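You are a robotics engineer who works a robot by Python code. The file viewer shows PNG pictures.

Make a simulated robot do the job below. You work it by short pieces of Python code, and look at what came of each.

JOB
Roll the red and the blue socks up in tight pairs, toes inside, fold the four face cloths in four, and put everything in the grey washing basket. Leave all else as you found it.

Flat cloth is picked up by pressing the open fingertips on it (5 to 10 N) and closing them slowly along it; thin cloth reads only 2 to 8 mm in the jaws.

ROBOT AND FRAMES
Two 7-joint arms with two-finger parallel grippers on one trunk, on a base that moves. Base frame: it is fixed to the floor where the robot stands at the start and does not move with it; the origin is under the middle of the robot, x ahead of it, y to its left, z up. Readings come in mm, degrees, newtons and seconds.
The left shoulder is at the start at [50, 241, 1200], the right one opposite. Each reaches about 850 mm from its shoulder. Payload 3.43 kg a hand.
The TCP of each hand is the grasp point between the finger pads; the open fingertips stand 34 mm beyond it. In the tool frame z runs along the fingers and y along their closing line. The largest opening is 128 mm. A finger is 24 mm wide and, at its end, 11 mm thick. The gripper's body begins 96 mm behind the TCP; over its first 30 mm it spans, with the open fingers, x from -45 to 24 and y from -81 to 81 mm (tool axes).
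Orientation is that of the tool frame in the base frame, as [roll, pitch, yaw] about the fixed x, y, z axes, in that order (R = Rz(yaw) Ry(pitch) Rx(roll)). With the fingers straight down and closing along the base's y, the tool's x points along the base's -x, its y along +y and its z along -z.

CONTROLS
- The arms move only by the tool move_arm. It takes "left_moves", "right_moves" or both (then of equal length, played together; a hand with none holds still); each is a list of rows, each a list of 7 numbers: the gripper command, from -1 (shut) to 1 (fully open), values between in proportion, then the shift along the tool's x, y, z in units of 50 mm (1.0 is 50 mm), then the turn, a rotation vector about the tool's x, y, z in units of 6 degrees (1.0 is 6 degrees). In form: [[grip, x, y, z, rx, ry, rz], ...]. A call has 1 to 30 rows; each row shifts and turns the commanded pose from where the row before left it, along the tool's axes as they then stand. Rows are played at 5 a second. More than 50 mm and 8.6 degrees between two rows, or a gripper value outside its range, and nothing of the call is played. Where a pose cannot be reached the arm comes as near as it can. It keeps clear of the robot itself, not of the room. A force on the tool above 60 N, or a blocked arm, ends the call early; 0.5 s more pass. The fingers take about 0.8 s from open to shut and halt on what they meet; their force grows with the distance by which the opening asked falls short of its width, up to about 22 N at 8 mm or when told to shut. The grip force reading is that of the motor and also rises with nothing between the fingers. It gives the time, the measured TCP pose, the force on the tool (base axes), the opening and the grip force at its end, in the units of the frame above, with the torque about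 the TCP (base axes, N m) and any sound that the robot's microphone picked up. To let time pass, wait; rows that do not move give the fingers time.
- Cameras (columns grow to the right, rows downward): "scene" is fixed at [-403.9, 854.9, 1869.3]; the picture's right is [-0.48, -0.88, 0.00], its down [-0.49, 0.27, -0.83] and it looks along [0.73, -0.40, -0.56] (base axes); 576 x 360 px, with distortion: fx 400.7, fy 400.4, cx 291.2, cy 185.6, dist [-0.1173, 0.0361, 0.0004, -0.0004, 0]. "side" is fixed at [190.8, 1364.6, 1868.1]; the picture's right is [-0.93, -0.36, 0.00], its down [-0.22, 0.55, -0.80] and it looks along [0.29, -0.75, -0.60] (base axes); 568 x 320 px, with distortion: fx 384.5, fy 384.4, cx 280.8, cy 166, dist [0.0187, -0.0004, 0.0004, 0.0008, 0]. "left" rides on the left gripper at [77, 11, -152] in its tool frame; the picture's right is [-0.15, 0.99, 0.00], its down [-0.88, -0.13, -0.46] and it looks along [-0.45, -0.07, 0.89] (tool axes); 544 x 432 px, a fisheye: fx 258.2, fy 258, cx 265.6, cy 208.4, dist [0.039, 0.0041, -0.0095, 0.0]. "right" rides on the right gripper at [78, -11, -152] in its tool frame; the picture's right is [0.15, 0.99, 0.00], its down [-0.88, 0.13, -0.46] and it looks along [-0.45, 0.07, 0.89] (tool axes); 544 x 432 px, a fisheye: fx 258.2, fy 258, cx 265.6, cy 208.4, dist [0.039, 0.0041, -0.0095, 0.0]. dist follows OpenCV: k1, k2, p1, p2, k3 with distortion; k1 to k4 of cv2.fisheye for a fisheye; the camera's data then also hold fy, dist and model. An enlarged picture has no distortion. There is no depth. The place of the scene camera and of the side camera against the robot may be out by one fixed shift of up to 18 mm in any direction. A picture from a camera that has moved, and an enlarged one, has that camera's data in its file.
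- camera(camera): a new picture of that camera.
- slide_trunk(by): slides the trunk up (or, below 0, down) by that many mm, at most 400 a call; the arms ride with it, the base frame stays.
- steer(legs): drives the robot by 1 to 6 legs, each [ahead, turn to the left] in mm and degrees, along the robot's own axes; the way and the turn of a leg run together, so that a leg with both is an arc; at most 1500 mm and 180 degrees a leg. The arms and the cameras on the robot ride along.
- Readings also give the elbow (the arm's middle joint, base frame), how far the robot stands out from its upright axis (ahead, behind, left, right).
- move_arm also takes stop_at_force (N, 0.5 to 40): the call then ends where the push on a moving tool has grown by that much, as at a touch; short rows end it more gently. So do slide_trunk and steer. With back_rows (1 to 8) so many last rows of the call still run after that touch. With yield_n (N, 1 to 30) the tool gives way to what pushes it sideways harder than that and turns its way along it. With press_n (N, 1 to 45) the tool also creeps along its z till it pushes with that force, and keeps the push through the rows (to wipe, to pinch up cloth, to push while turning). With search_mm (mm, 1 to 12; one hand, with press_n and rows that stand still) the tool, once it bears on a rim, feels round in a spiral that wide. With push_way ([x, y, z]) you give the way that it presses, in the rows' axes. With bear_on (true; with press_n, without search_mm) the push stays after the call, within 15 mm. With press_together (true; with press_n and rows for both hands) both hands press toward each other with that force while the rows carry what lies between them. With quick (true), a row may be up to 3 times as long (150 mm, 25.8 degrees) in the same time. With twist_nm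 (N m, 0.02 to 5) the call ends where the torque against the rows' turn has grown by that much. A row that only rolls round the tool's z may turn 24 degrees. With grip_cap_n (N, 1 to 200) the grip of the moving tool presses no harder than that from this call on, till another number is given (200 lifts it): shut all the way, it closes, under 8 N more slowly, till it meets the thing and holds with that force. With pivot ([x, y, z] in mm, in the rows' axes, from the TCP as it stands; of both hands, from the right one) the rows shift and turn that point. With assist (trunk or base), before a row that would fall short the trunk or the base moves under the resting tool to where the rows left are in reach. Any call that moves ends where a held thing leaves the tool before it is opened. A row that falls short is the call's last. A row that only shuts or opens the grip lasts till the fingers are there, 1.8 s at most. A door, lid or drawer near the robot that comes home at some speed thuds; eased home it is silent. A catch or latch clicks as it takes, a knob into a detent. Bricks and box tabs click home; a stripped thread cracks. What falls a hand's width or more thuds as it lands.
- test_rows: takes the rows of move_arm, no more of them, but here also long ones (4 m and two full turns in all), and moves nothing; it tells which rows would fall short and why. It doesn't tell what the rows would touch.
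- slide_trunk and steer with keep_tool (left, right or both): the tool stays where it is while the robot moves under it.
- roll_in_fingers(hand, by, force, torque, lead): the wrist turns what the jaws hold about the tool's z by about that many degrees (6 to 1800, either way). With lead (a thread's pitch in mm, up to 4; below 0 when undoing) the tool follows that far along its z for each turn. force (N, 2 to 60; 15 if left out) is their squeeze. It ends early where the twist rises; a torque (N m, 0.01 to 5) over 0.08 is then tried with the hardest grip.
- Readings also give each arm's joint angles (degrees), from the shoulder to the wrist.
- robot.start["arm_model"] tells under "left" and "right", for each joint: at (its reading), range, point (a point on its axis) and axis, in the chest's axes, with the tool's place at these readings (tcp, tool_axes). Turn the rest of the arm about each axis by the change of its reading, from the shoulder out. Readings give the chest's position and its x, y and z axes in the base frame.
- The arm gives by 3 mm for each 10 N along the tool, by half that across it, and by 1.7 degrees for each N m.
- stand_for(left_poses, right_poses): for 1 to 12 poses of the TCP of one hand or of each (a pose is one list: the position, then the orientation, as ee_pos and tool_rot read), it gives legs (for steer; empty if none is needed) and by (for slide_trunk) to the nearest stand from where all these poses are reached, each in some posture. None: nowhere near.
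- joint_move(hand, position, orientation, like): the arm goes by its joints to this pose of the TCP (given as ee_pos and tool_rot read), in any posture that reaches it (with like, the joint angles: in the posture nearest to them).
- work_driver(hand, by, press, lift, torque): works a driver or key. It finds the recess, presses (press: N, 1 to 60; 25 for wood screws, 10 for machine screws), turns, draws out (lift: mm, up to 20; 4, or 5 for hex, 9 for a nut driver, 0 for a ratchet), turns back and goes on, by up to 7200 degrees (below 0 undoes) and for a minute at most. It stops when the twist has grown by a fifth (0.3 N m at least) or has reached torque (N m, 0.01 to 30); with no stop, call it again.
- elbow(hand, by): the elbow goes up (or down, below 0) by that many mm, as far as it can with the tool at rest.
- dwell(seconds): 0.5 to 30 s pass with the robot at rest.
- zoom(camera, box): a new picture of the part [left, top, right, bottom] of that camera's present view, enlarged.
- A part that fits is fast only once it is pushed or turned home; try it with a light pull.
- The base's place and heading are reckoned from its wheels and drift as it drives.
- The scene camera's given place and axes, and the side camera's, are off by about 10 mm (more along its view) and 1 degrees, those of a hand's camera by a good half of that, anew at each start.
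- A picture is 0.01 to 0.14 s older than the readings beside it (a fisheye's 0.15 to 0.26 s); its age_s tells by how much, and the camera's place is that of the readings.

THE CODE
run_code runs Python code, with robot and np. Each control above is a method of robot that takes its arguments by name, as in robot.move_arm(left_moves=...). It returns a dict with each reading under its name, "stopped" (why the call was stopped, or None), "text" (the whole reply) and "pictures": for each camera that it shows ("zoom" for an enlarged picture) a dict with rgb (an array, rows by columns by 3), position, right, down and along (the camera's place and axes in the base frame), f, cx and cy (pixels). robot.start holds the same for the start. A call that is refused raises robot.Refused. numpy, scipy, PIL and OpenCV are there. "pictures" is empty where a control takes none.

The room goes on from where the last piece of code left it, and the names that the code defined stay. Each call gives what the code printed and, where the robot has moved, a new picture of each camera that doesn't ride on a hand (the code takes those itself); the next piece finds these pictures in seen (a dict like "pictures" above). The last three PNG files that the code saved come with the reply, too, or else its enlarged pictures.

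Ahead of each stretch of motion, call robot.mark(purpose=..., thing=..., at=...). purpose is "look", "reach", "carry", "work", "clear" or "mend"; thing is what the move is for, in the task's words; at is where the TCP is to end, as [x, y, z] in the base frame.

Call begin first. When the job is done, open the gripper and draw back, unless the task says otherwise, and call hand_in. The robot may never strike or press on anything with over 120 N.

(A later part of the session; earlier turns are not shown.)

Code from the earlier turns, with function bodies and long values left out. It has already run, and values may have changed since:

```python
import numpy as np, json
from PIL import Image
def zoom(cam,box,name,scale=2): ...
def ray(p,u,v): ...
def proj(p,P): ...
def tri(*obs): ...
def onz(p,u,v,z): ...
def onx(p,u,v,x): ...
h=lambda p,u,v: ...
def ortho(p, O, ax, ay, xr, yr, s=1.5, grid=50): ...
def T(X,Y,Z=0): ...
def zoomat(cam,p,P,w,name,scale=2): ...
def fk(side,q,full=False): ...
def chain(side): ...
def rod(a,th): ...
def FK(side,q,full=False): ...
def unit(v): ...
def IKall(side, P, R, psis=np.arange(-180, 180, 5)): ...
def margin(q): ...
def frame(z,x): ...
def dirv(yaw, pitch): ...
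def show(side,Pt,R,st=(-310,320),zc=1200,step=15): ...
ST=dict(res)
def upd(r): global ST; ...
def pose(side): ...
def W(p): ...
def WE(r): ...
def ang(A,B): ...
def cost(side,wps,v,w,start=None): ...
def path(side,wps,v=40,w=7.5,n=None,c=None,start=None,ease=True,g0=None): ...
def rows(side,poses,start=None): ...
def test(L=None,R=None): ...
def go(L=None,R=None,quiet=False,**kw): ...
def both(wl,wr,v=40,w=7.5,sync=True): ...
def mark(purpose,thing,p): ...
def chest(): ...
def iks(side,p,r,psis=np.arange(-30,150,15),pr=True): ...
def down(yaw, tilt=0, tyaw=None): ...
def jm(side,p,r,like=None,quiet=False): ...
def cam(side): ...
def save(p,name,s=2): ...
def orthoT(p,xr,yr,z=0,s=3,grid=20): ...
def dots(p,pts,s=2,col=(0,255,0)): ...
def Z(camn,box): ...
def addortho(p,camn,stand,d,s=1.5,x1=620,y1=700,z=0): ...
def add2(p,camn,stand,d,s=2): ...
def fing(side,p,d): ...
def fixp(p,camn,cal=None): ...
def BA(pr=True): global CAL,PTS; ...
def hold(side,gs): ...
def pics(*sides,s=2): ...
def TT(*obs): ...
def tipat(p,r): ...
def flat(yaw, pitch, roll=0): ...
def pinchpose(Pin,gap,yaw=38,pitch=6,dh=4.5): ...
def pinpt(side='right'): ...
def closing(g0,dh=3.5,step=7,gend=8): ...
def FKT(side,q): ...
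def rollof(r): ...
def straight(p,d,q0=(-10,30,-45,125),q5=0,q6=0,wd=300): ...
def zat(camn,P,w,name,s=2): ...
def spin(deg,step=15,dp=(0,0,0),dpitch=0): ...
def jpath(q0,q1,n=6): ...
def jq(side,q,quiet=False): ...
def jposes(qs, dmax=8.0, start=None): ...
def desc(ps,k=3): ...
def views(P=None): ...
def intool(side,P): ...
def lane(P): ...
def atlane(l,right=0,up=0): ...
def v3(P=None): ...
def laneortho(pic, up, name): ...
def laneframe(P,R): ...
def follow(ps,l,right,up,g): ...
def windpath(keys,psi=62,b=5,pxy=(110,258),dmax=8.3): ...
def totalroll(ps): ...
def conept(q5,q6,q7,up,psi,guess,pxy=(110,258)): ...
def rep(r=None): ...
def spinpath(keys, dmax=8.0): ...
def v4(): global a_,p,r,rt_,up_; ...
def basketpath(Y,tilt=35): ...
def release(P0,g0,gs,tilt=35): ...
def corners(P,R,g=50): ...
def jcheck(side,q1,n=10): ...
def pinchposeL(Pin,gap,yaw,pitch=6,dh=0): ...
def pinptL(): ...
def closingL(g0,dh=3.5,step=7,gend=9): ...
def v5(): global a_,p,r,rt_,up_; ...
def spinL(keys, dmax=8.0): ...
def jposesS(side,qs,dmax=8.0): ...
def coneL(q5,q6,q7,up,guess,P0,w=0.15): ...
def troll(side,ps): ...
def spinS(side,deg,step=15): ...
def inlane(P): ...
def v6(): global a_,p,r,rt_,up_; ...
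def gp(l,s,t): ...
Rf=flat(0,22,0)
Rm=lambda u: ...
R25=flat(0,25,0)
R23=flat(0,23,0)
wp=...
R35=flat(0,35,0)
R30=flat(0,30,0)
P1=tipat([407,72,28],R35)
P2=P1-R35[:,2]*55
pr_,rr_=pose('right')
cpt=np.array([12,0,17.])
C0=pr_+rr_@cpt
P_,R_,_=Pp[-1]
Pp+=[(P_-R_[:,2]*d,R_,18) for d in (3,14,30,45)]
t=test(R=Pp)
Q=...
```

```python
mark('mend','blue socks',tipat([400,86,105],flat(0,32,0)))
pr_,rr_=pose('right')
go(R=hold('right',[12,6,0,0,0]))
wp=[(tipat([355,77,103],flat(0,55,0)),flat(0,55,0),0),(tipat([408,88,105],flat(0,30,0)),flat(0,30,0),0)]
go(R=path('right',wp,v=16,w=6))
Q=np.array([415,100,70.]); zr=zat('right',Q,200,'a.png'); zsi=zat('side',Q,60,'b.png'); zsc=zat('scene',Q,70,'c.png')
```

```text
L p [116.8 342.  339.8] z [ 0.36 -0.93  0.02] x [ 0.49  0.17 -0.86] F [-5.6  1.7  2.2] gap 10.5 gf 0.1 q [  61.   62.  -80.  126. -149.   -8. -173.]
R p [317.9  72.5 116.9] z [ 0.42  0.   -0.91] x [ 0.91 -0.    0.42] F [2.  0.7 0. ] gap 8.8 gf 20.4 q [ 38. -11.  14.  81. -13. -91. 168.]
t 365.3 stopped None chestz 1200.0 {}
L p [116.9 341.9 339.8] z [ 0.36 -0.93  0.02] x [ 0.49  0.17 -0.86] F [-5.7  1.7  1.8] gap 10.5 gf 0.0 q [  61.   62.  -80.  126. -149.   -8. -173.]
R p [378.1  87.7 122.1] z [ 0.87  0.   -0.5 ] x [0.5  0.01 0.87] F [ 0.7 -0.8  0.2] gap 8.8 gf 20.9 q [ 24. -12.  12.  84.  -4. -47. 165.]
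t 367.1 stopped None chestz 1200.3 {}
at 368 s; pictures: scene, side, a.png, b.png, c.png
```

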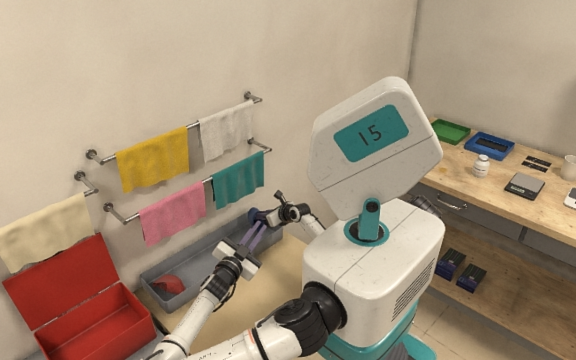

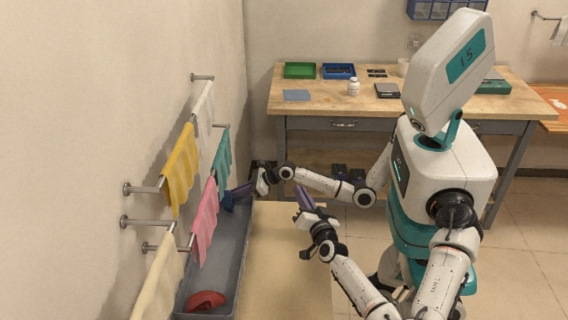

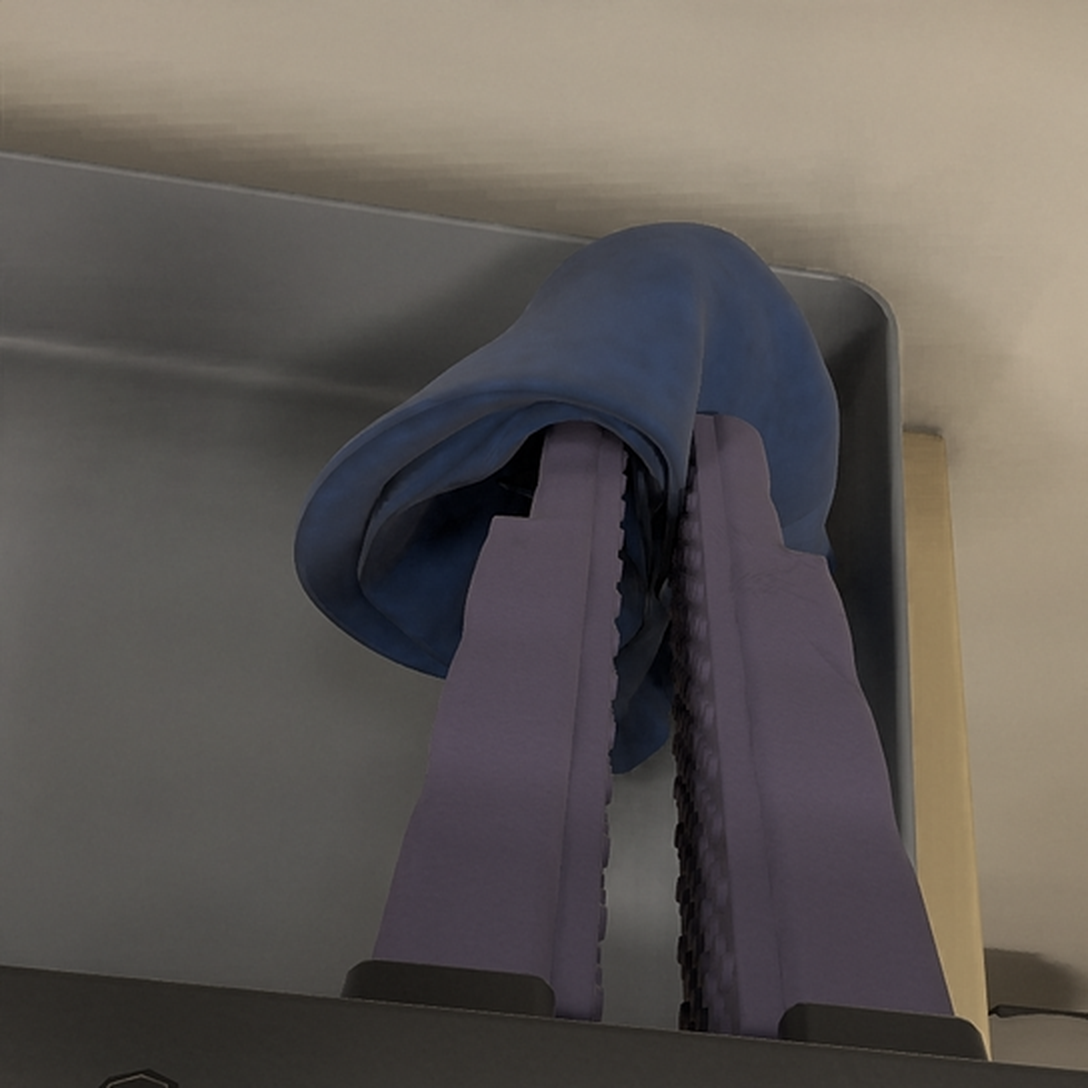

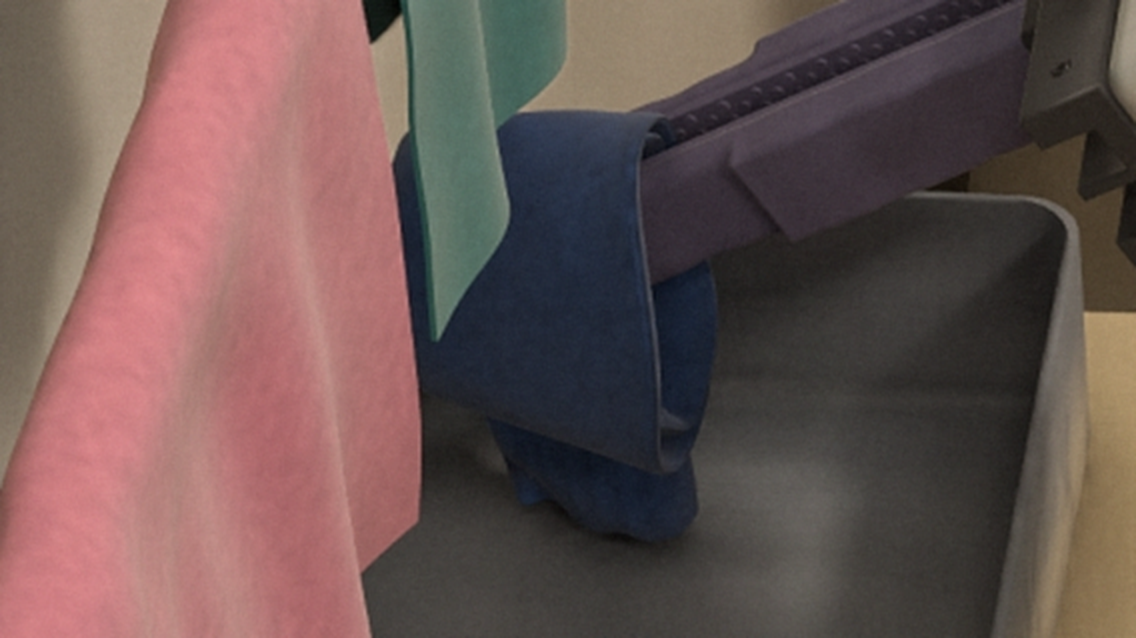

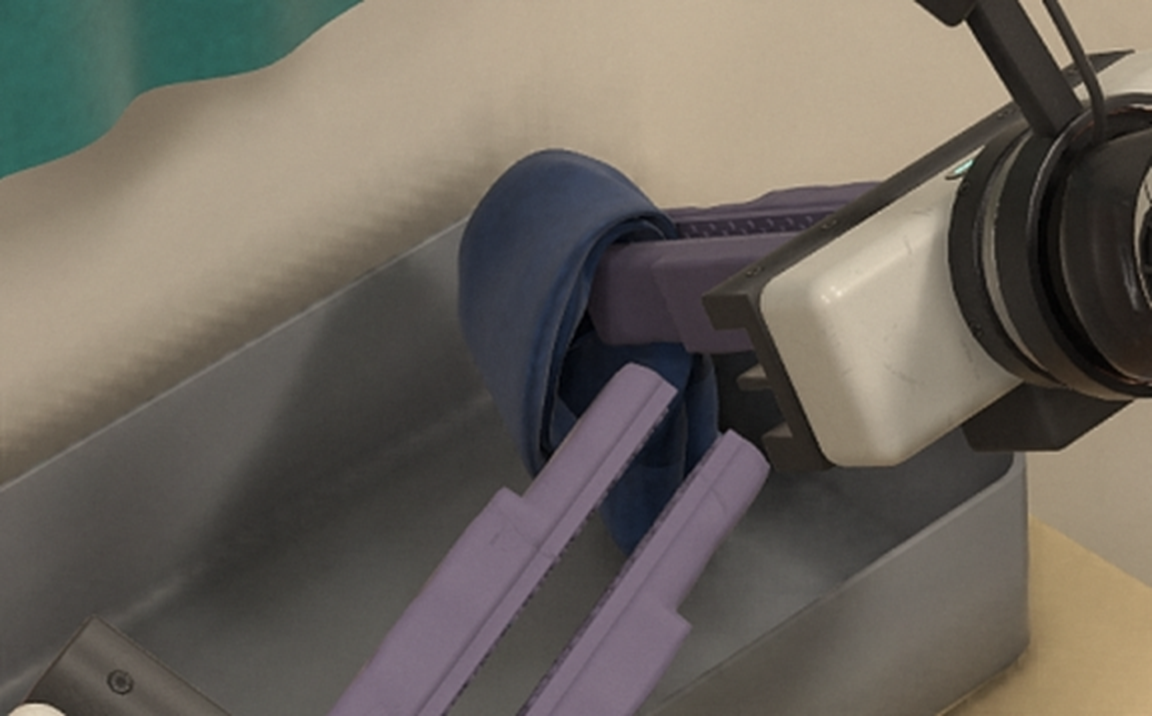

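```python
R28=flat(0,28,0); R26=flat(0,26,0)
mark('carry','blue socks',tipat([404,73,43],R26))
wp=[(tipat([412,114,108],R28),R28,0),(tipat([412,110,86],R28),R28,0),(tipat([408,88,58],R26),R26,0),(tipat([404,73,43],R26),R26,0)]
go(R=path('right',wp,v=14))
Q=np.array([415,90,35.]); zr=zat('right',Q,200,'a.png'); zsi=zat('side',Q,60,'b.png'); zsc=zat('scene',Q,70,'c.png')
```

```text
L p [116.9 342.1 339.8] z [ 0.36 -0.93  0.02] x [ 0.49  0.17 -0.86] F [-5.6  1.5  2.4] gap 10.5 gf 0.1 q [  61.   62.  -80.  126. -149.   -8. -173.]
R p [373.5  73.7  58.1] z [ 0.9   0.   -0.44] x [0.44 0.   0.9 ] F [ 3.6  0.1 -0.5] gap 8.8 gf 21.6 q [ 20. -10.  15.  76.   5. -31. 158.]
t 370.4 stopped None chestz 1200.4 {}
at 370 s; pictures: scene, side, a.png, b.png, c.png
```

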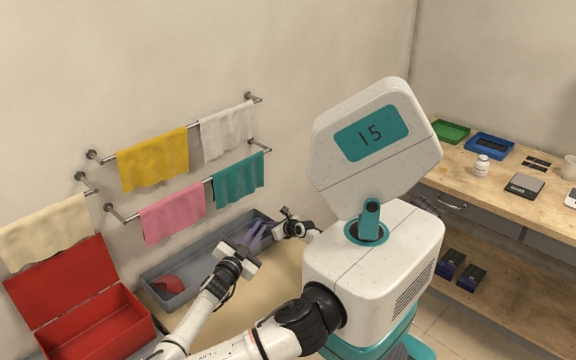

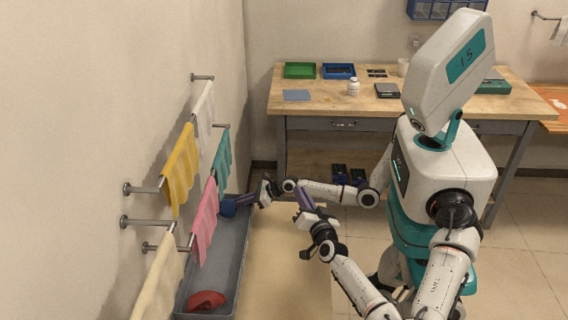

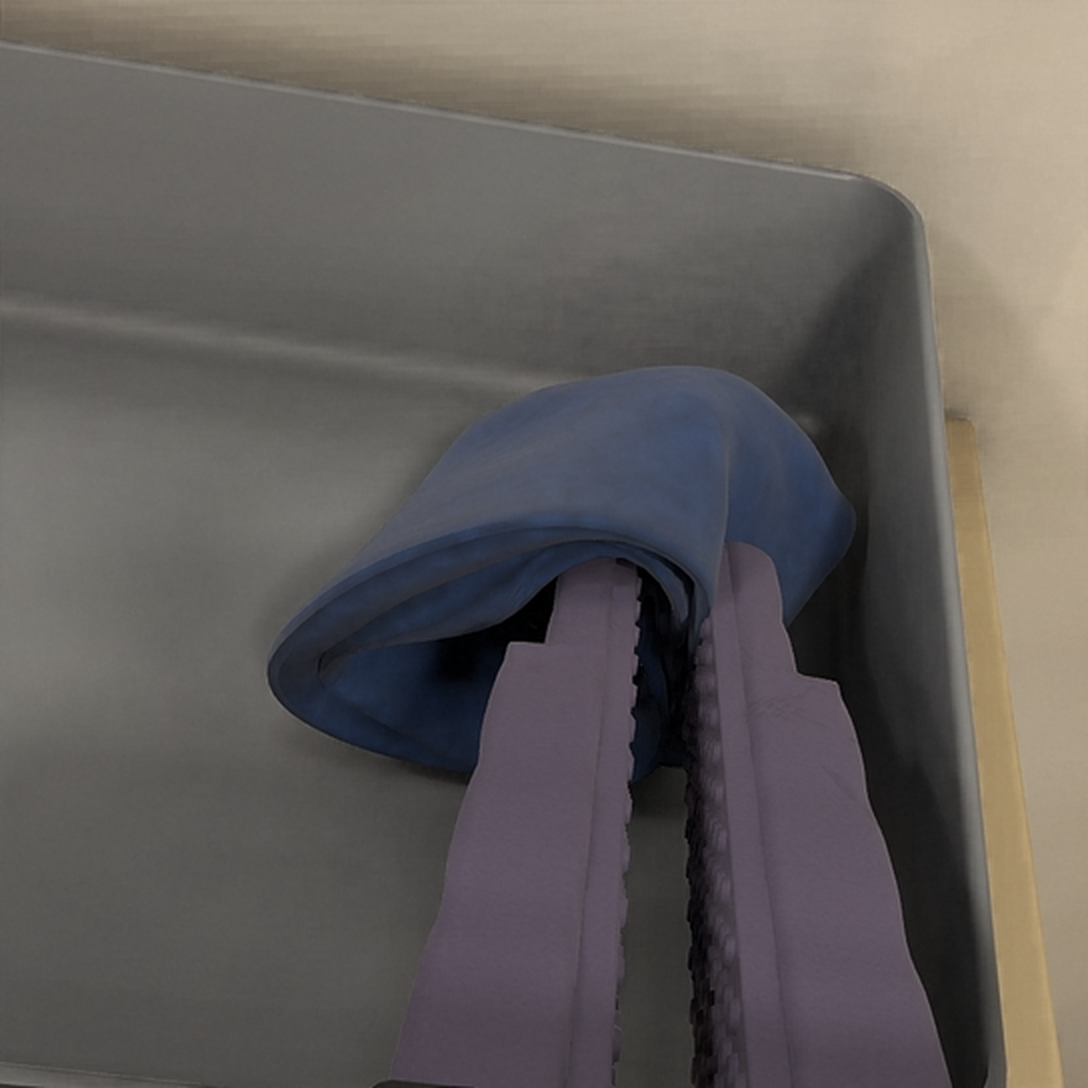

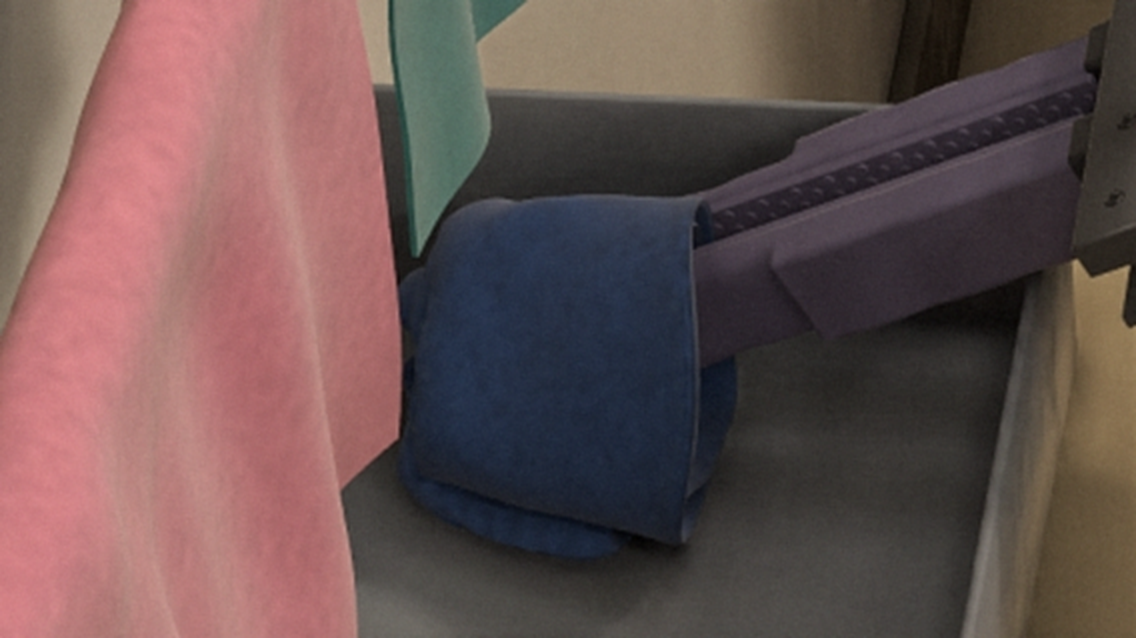

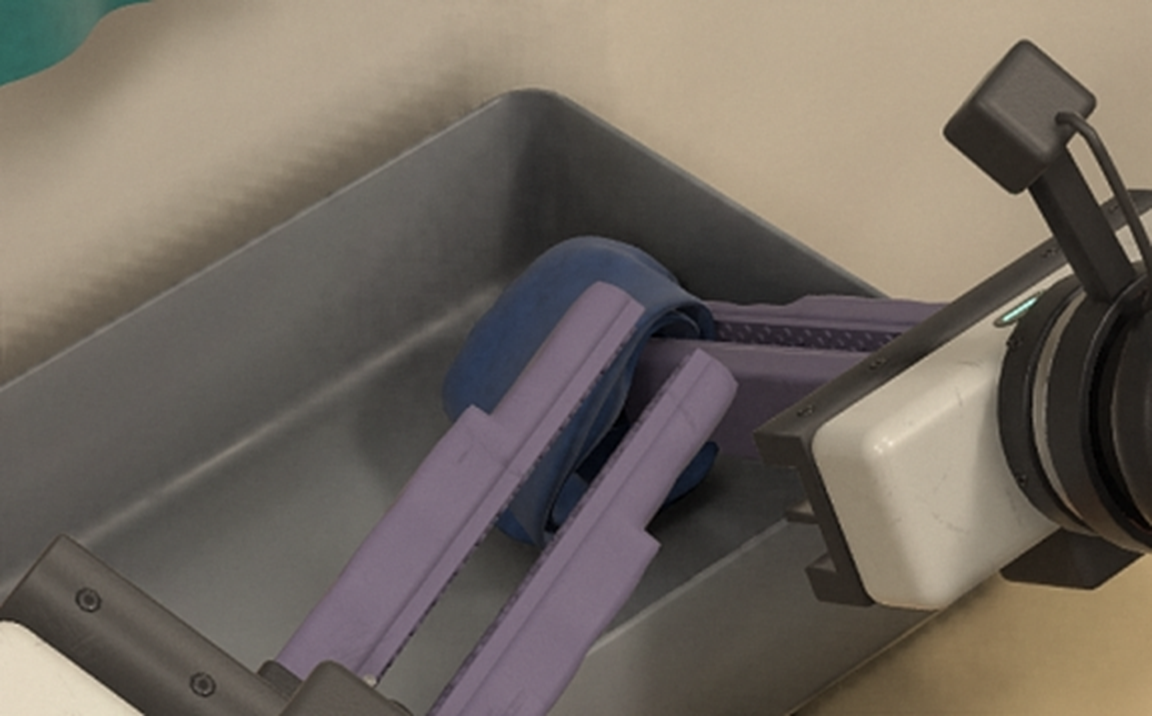

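```python
R33=flat(0,33,0)
mark('clear','blue socks',tipat([402,75,29],R33))
pr_,rr_=pose('right')
Pp=[(pr_,R26,18),(pr_+[0,0.5,0],R26,26),(pr_+[0,1,0],R26,31),(tipat([403.5,75,40],R28),R28,31),(tipat([403,75,35],R30),R30,31),(tipat([402,75,29],R33),R33,31),(tipat([402,75,29],R33),R33,31)]
go(R=Pp)
zr=zat('right',Q,200,'a.png'); zsi=zat('side',Q,60,'b.png'); zsc=zat('scene',Q,70,'c.png')
```

```text
L p [116.8 342.  339.7] z [ 0.36 -0.93  0.02] x [ 0.49  0.17 -0.86] F [-5.6  1.1  2.2] gap 10.5 gf 0.0 q [  61.   62.  -80.  126. -149.   -8. -173.]
R p [373.2  75.   47.7] z [ 0.84 -0.   -0.54] x [ 0.54 -0.    0.84] F [ 2.1 -0.1 -0.6] gap 30.9 gf 0.1 q [ 24. -12.  17.  74.  -1. -39. 160.]
t 372.4 stopped None chestz 1200.3 {}
at 372 s; pictures: scene, side, a.png, b.png, c.png
```

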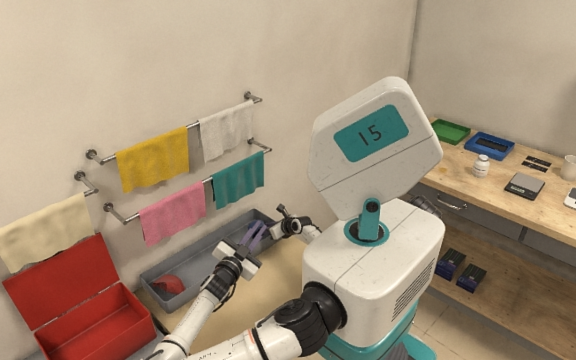

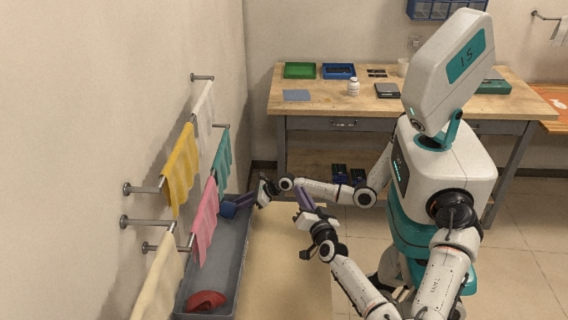

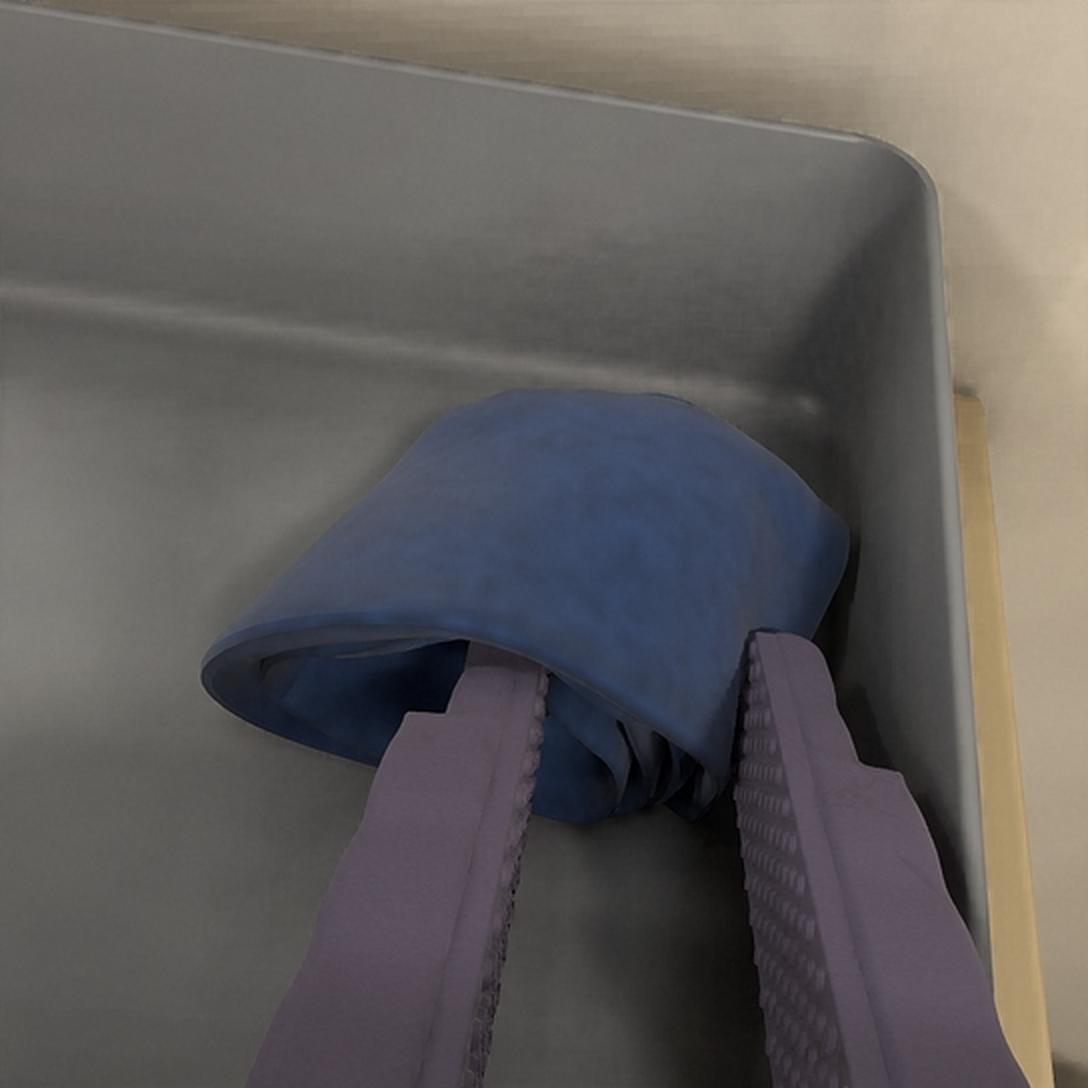

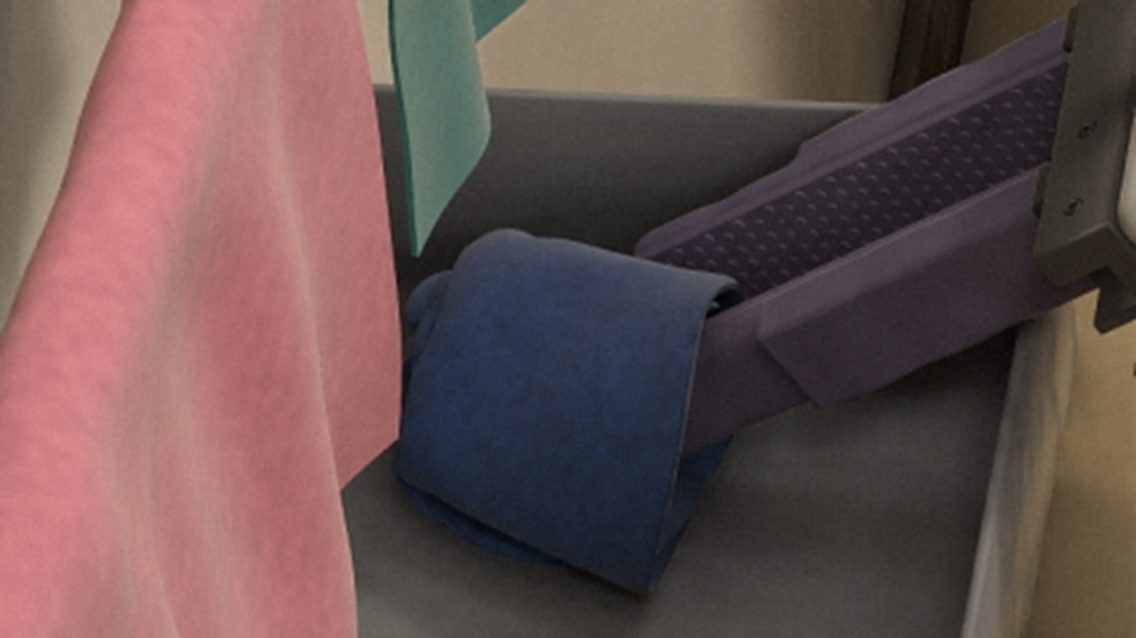

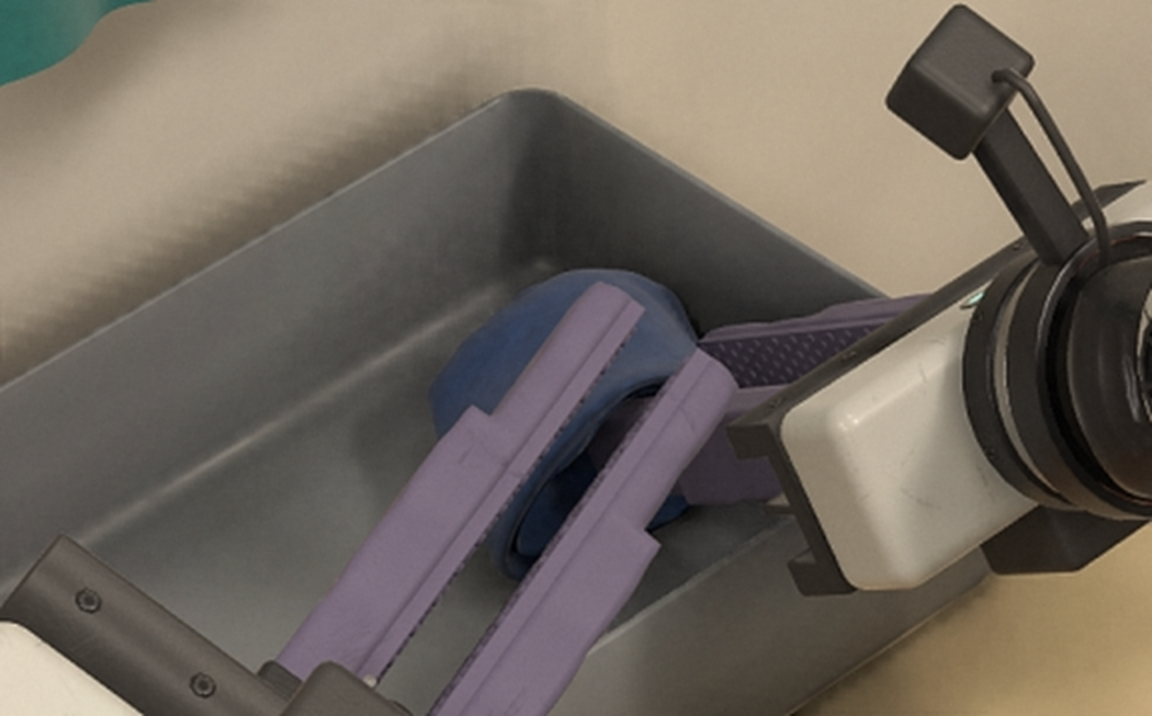

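```python
pr_,rr_=pose('right')
mark('clear','blue socks',pr_-R33[:,2]*40)
Pp=[(pr_-R33[:,2]*d+[0,y,z],R33,31) for d,y,z in ((5,-2,0),(16,-2,-1),(30,-2,-1),(42,-2,0))]
go(R=Pp)
zr=zat('right',Q,200,'a.png'); zsi=zat('side',Q,60,'b.png'); zsc=zat('scene',Q,70,'c.png')
print({k:v for k,v in ST.items() if 'stand' in k or 'out' in k})
```

```text
L p [116.8 342.  339.7] z [ 0.36 -0.93  0.02] x [ 0.49  0.17 -0.86] F [-5.5  1.2  2.5] gap 10.5 gf 0.0 q [  61.   62.  -80.  126. -149.   -8. -173.]
R p [337.8  72.3  70.2] z [ 0.84  0.   -0.54] x [0.54 0.   0.84] F [ 2.2 -0.9 -1.9] gap 30.9 gf 0.1 q [ 17. -12.  14.  88.   0. -46. 161.]
t 373.7 stopped None chestz 1200.2 {}
{'stands out': [680.0, 280.0, 570.0, 310.0], "left joints allow a turn about the tool's z of": [10.0, -360.0], "right joints allow a turn about the tool's z of": [0.0, -360.0]}
at 374 s; pictures: scene, side, a.png, b.png, c.png
```

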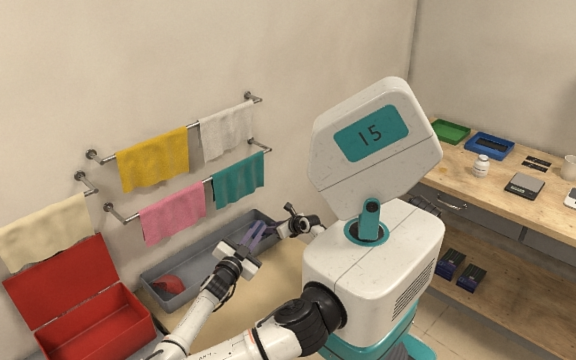

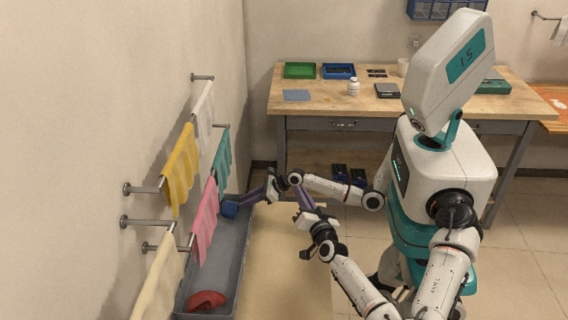

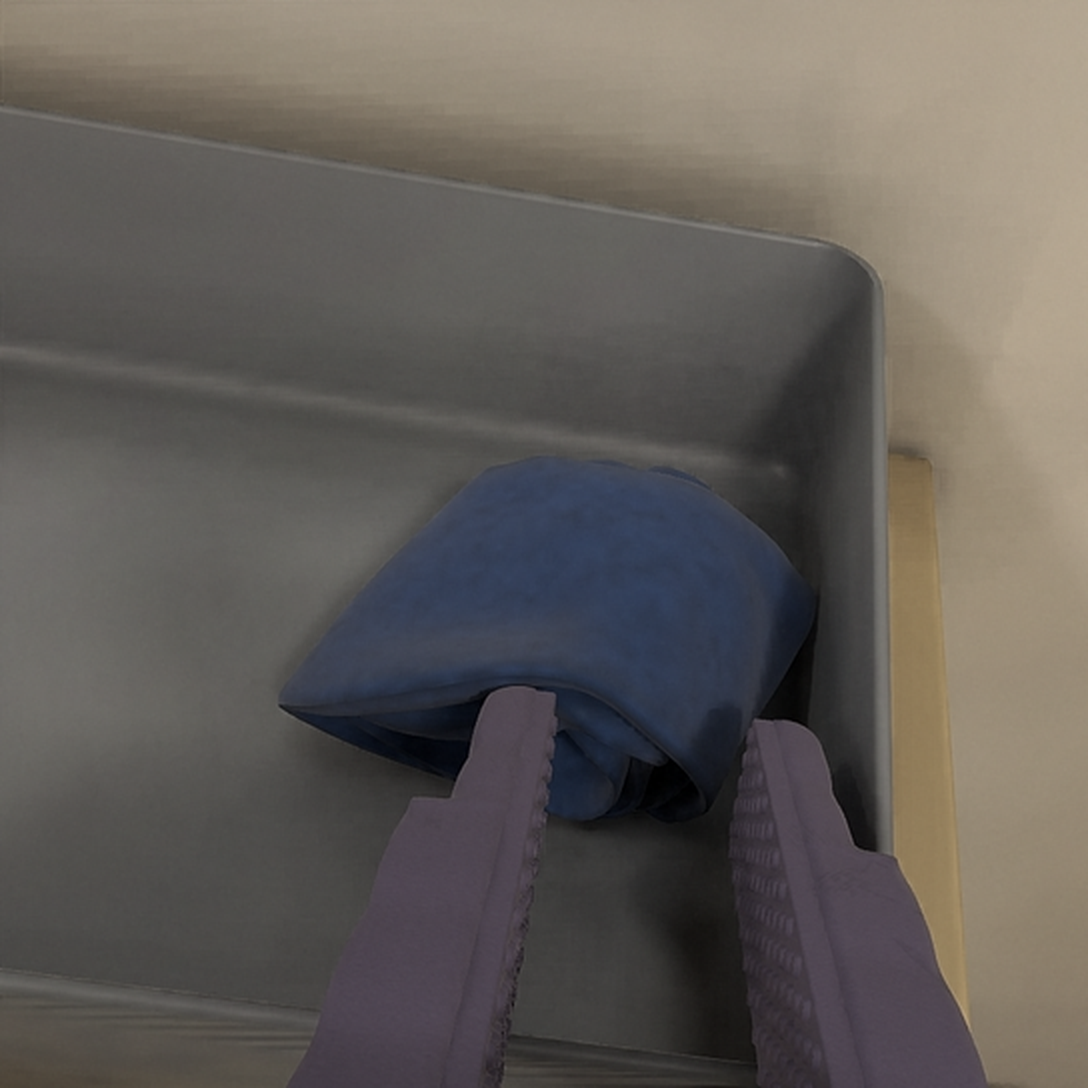

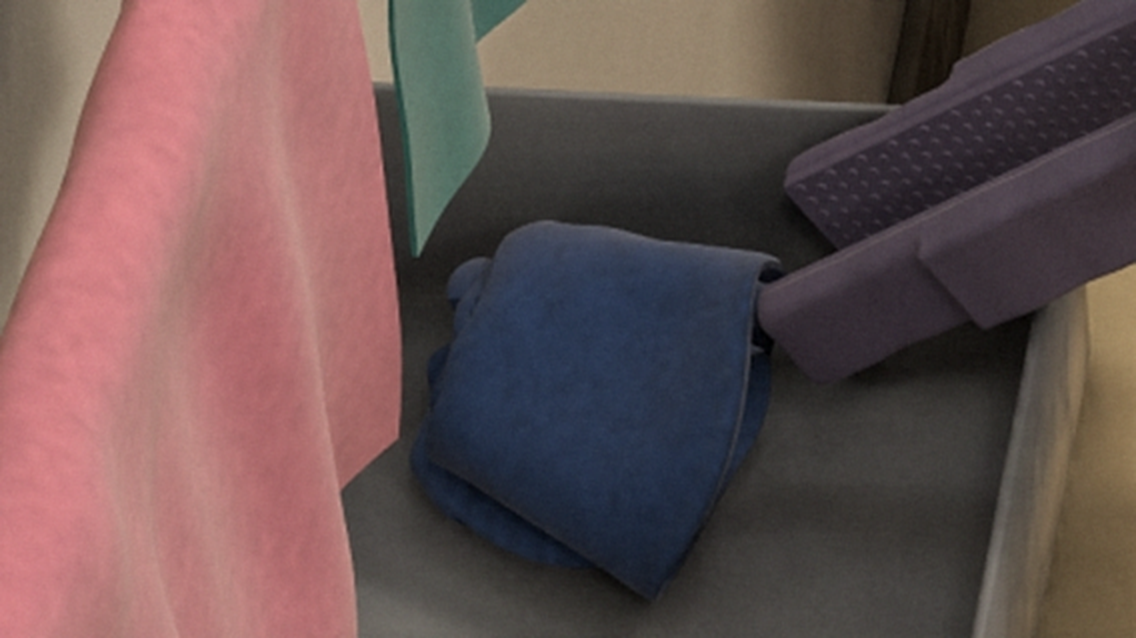

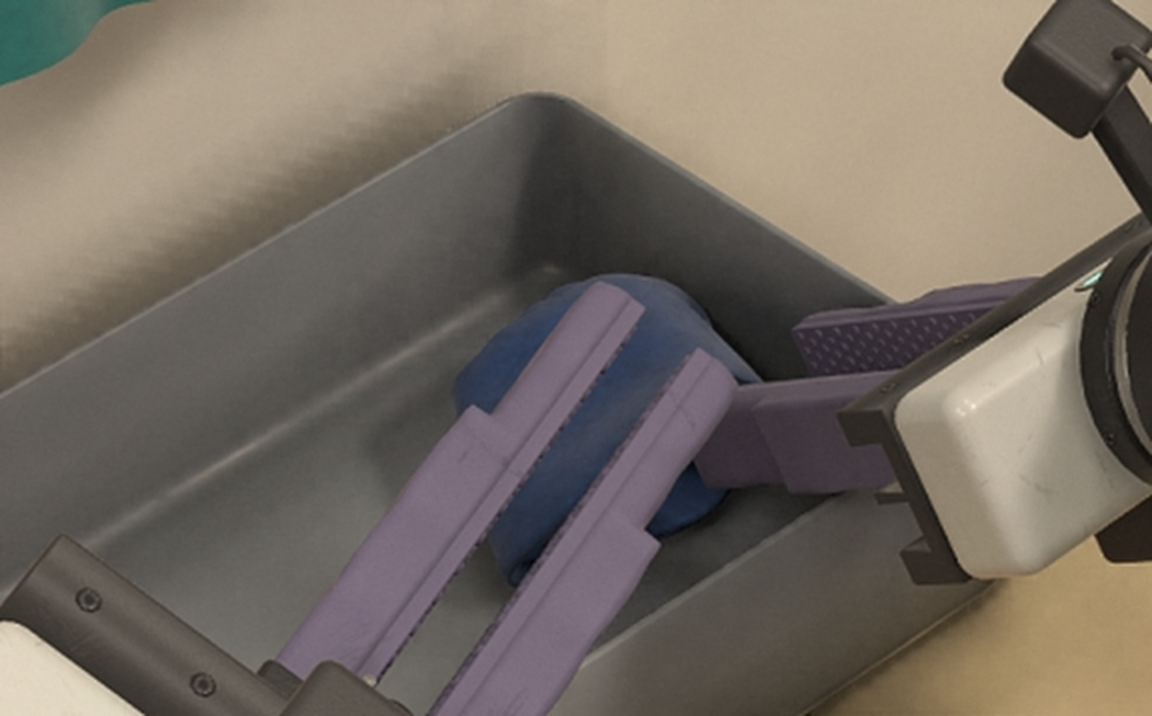

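```python
Q=np.array([410,530,25.]); zsi=zat('side',Q,70,'a.png'); zsc=zat('scene',Q,70,'b.png')
im=np.hstack([orthoT(zsi,(300,510),(450,610),z=15,s=4,grid=10),orthoT(zsc,(300,510),(450,610),z=15,s=4,grid=10)]); Image.fromarray(im).save('c.png')
```

```text
at 374 s; pictures: a.png, b.png, c.png
```

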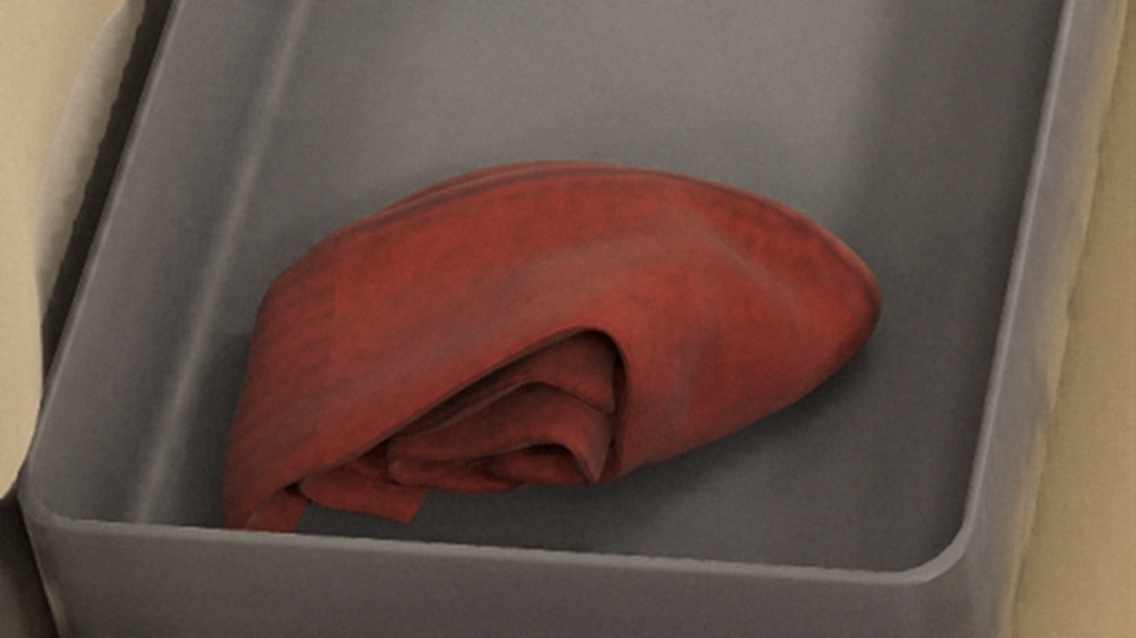

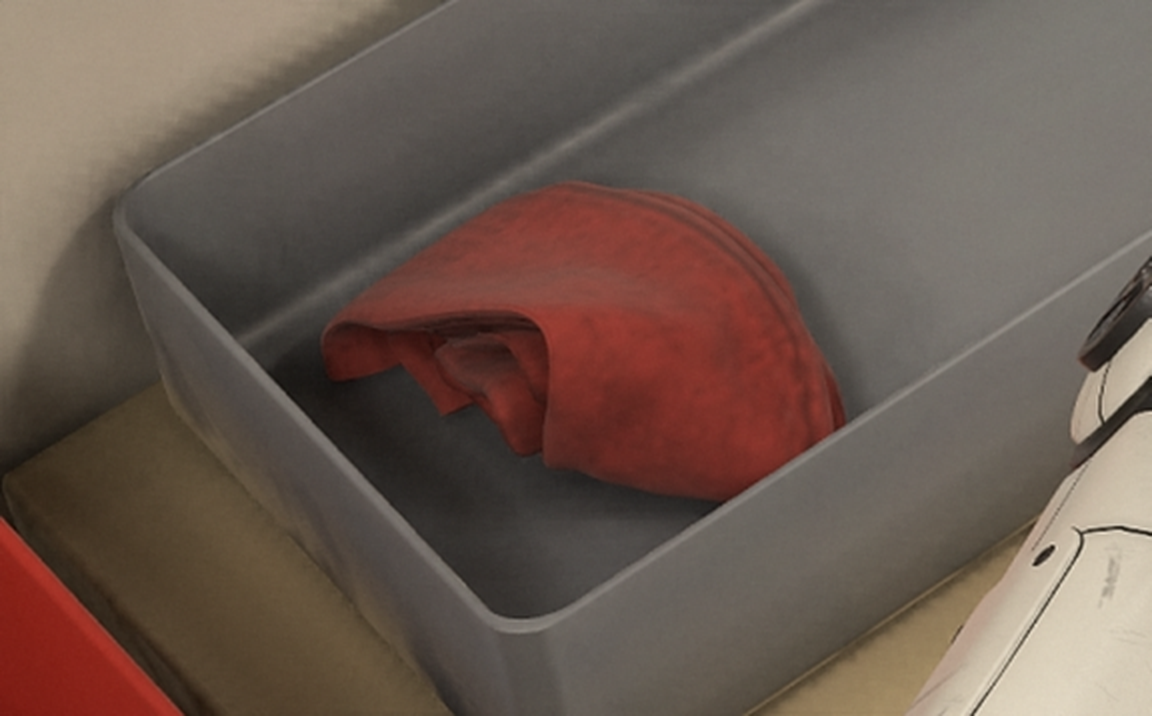

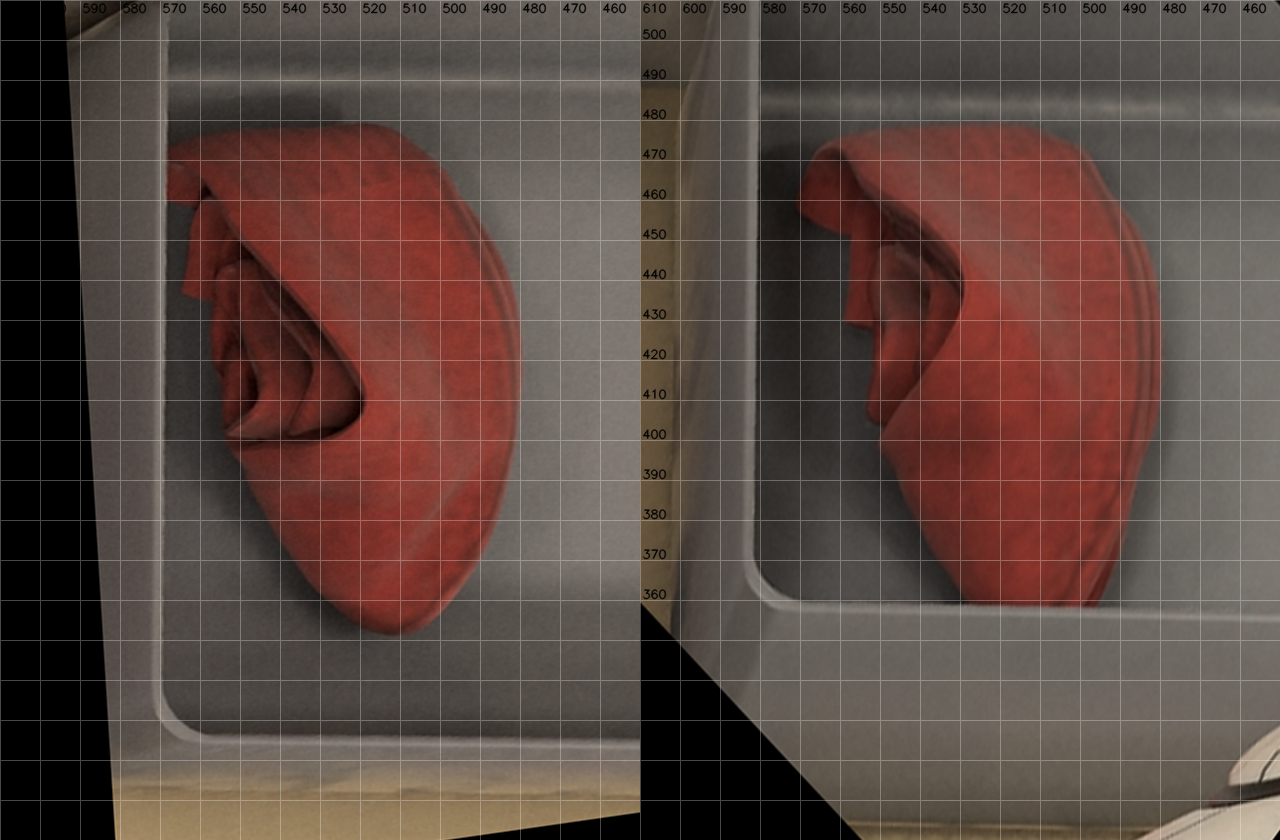

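```python
Rp=down(41,14); Pt=np.array([371,524,6.])
Ppre=tipat([300,500,215],Rp)
so=iks('left',Ppre,Rp,np.arange(0,100,20))
print(ST['left_joint angles'])
```

```text
left [293.79 494.6  247.99]
    60 [  74.   17.  -55.   70.   49. -110.   78.] elb [ 31. 635. 374.] m 5
    60 [  74.   17.  -55.   70. -131.  110. -102.] elb [ 31. 635. 374.] m 5
    80 [  85.   22.  -75.   70.   67. -100.   85.] elb [ 32. 657. 425.] m 15
    80 [  85.   22.  -75.   70. -113.  100.  -95.] elb [ 32. 657. 425.] m 15
[60.7, 61.5, -80.3, 126.0, -148.6, -7.9, -173.3]
at 374 s; pictures: none, as the robot has not moved
```

```python
qL=np.array([78,20,-68,72,-119,103,-97.])
so=IKall('left',*(lambda c,A:(A.T@(Ppre-c),A.T@Rp))(*chest()),[72]); qL=[s[1] for s in so if s[1][5]>0][0]; print(qL.round())
jcheck('left',qL,8)
```

```text
[  80.   20.  -67.   70. -120.  104.  -97.]
0.0 [117. 342. 339.] minZ 233.0 maxX 163.0 minY 297.0 elb [-117.  821.  367.]
0.1 [193. 355. 313.] minZ 226.0 maxX 243.0 minY 306.0 elb [-93. 806. 364.]
0.2 [257. 377. 290.] minZ 228.0 maxX 307.0 minY 326.0 elb [-70. 788. 363.]
0.4 [306. 403. 271.] minZ 238.0 maxX 356.0 minY 353.0 elb [-48. 769. 365.]
0.5 [336. 431. 255.] minZ 223.0 maxX 382.0 minY 384.0 elb [-28. 748. 368.]
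0.6 [349. 456. 244.] minZ 205.0 maxX 385.0 minY 401.0 elb [ -9. 725. 375.]
0.8 [345. 475. 237.] minZ 196.0 maxX 380.0 minY 402.0 elb [  7. 701. 383.]
0.9 [325. 488. 238.] minZ 198.0 maxX 364.0 minY 401.0 elb [ 21. 676. 392.]
1.0 [294. 495. 248.] minZ 212.0 maxX 342.0 minY 379.0 elb [ 32. 650. 404.]
at 374 s; pictures: none, as the robot has not moved
```

```python
q0=np.array(ST['left_joint angles']); qm=(q0+qL)/2+[-10,0,0,14,0,0,0]
Lp=jposesS('left',[q0,qm,qL]); Lp=[(a,b,10+26*(i+1)/len(Lp)) for i,(a,b,c) in enumerate(Lp)]
print(len(Lp),max(corners(a,b)[:,0].max() for a,b,c in Lp),min(corners(a,b)[:,2].min() for a,b,c in Lp))
pr_,rr_=pose('right')
Rp_=path('right',[(pr_-rr_[:,2]*50+[0,0,8],rr_,31),((235,85,200),flat(0,45,0),36)],n=len(Lp))
t=test(L=Lp,R=Rp_)
if 'every row' in t and max(corners(a,b)[:,0].max() for a,b,c in Lp)<365:
    mark('mend','red socks',Ppre); go(L=Lp,R=Rp_)
    rep(upd(robot.slide_trunk(by=-70)))
    zl=zat('left',[390,520,20],220,'a.png')
    Image.fromarray(orthoT(zl,(300,510),(450,610),z=15,s=5,grid=10)).save('b.png')
```

```text
19 342.3379272013027 128.7658732432964
test 19 rows: right hand would fall short: row 2, 3, 4, 5, 6, 8, 9, 10, 11, 12, 13, 14, 15, 16, 17, 18, 19 (row 2: the arm would meet the robot's body; short by 9.0 mm and 0.0 degrees; another posture of the arm reaches the last pose; with assist the robot looks for a place from which the rows are in reach)
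at 374 s; pictures: scene, side
```

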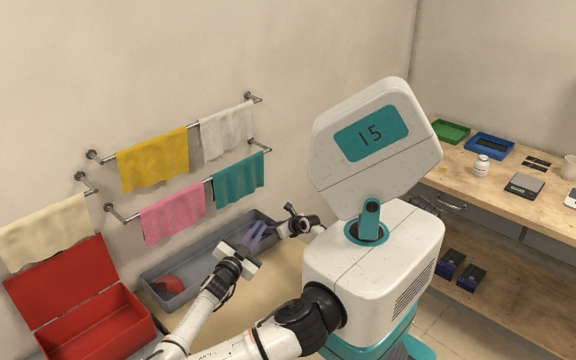

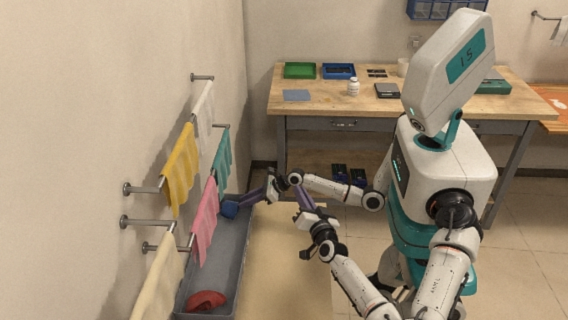

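```python
wr=[(pr_+[-8,0,22],flat(0,36,25),31),((305,76,135),flat(0,45,80),34),((262,90,215),flat(0,66,180),36)]
Rp_=path('right',wr,w=7.8); n=max(len(Rp_),len(Lp)); print(len(Rp_),len(Lp))
Rp_=path('right',wr,n=n); Lp2=Lp+[Lp[-1]]*(n-len(Lp))
print(max(corners(a,b)[:,0].max() for a,b,c in Rp_))
t=test(L=Lp2,R=Rp_)
if 'every row' in t:
    mark('mend','red socks',Ppre); go(L=Lp2,R=Rp_)
    rep(upd(robot.slide_trunk(by=-70)))
    zl=zat('left',[390,520,20],220,'a.png')
    Image.fromarray(orthoT(zl,(300,510),(450,610),z=15,s=5,grid=10)).save('b.png')
```

```text
25 19
373.2552345116718
test 25 rows: every row is in reach
L p [293.7 499.4 245.5] z [ 0.18  0.19 -0.96] x [-0.72 -0.64 -0.26] F [ 0.6  1.4 -0.4] gap 36.4 gf 0.1 q [  80.   20.  -66.   70. -123.  105.  -97.]
R p [262.6  91.1 214.8] z [ 0.4  -0.01 -0.91] x [-0.91 -0.   -0.4 ] F [1.3 0.1 0.8] gap 34.0 gf 0.1 q [  51.   32.  -37.   99.   42. -102.   37.]
t 379.3 stopped None chestz 1201.2 {}
L p [293.9 499.8 176.4] z [ 0.18  0.19 -0.96] x [-0.72 -0.64 -0.26] F [ 0.3  0.9 -0.8] gap 36.4 gf 0.0 q [  79.   20.  -65.   70. -123.  106.  -98.]
R p [262.2  90.8 145.6] z [ 0.41 -0.   -0.91] x [-0.91 -0.   -0.41] F [-0.1  0.3  1.5] gap 34.0 gf 0.1 q [  52.   32.  -38.   99.   42. -102.   38.]
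t 380.7 stopped None chestz 1131.1 {}
at 381 s; pictures: scene, side, a.png, b.png
```

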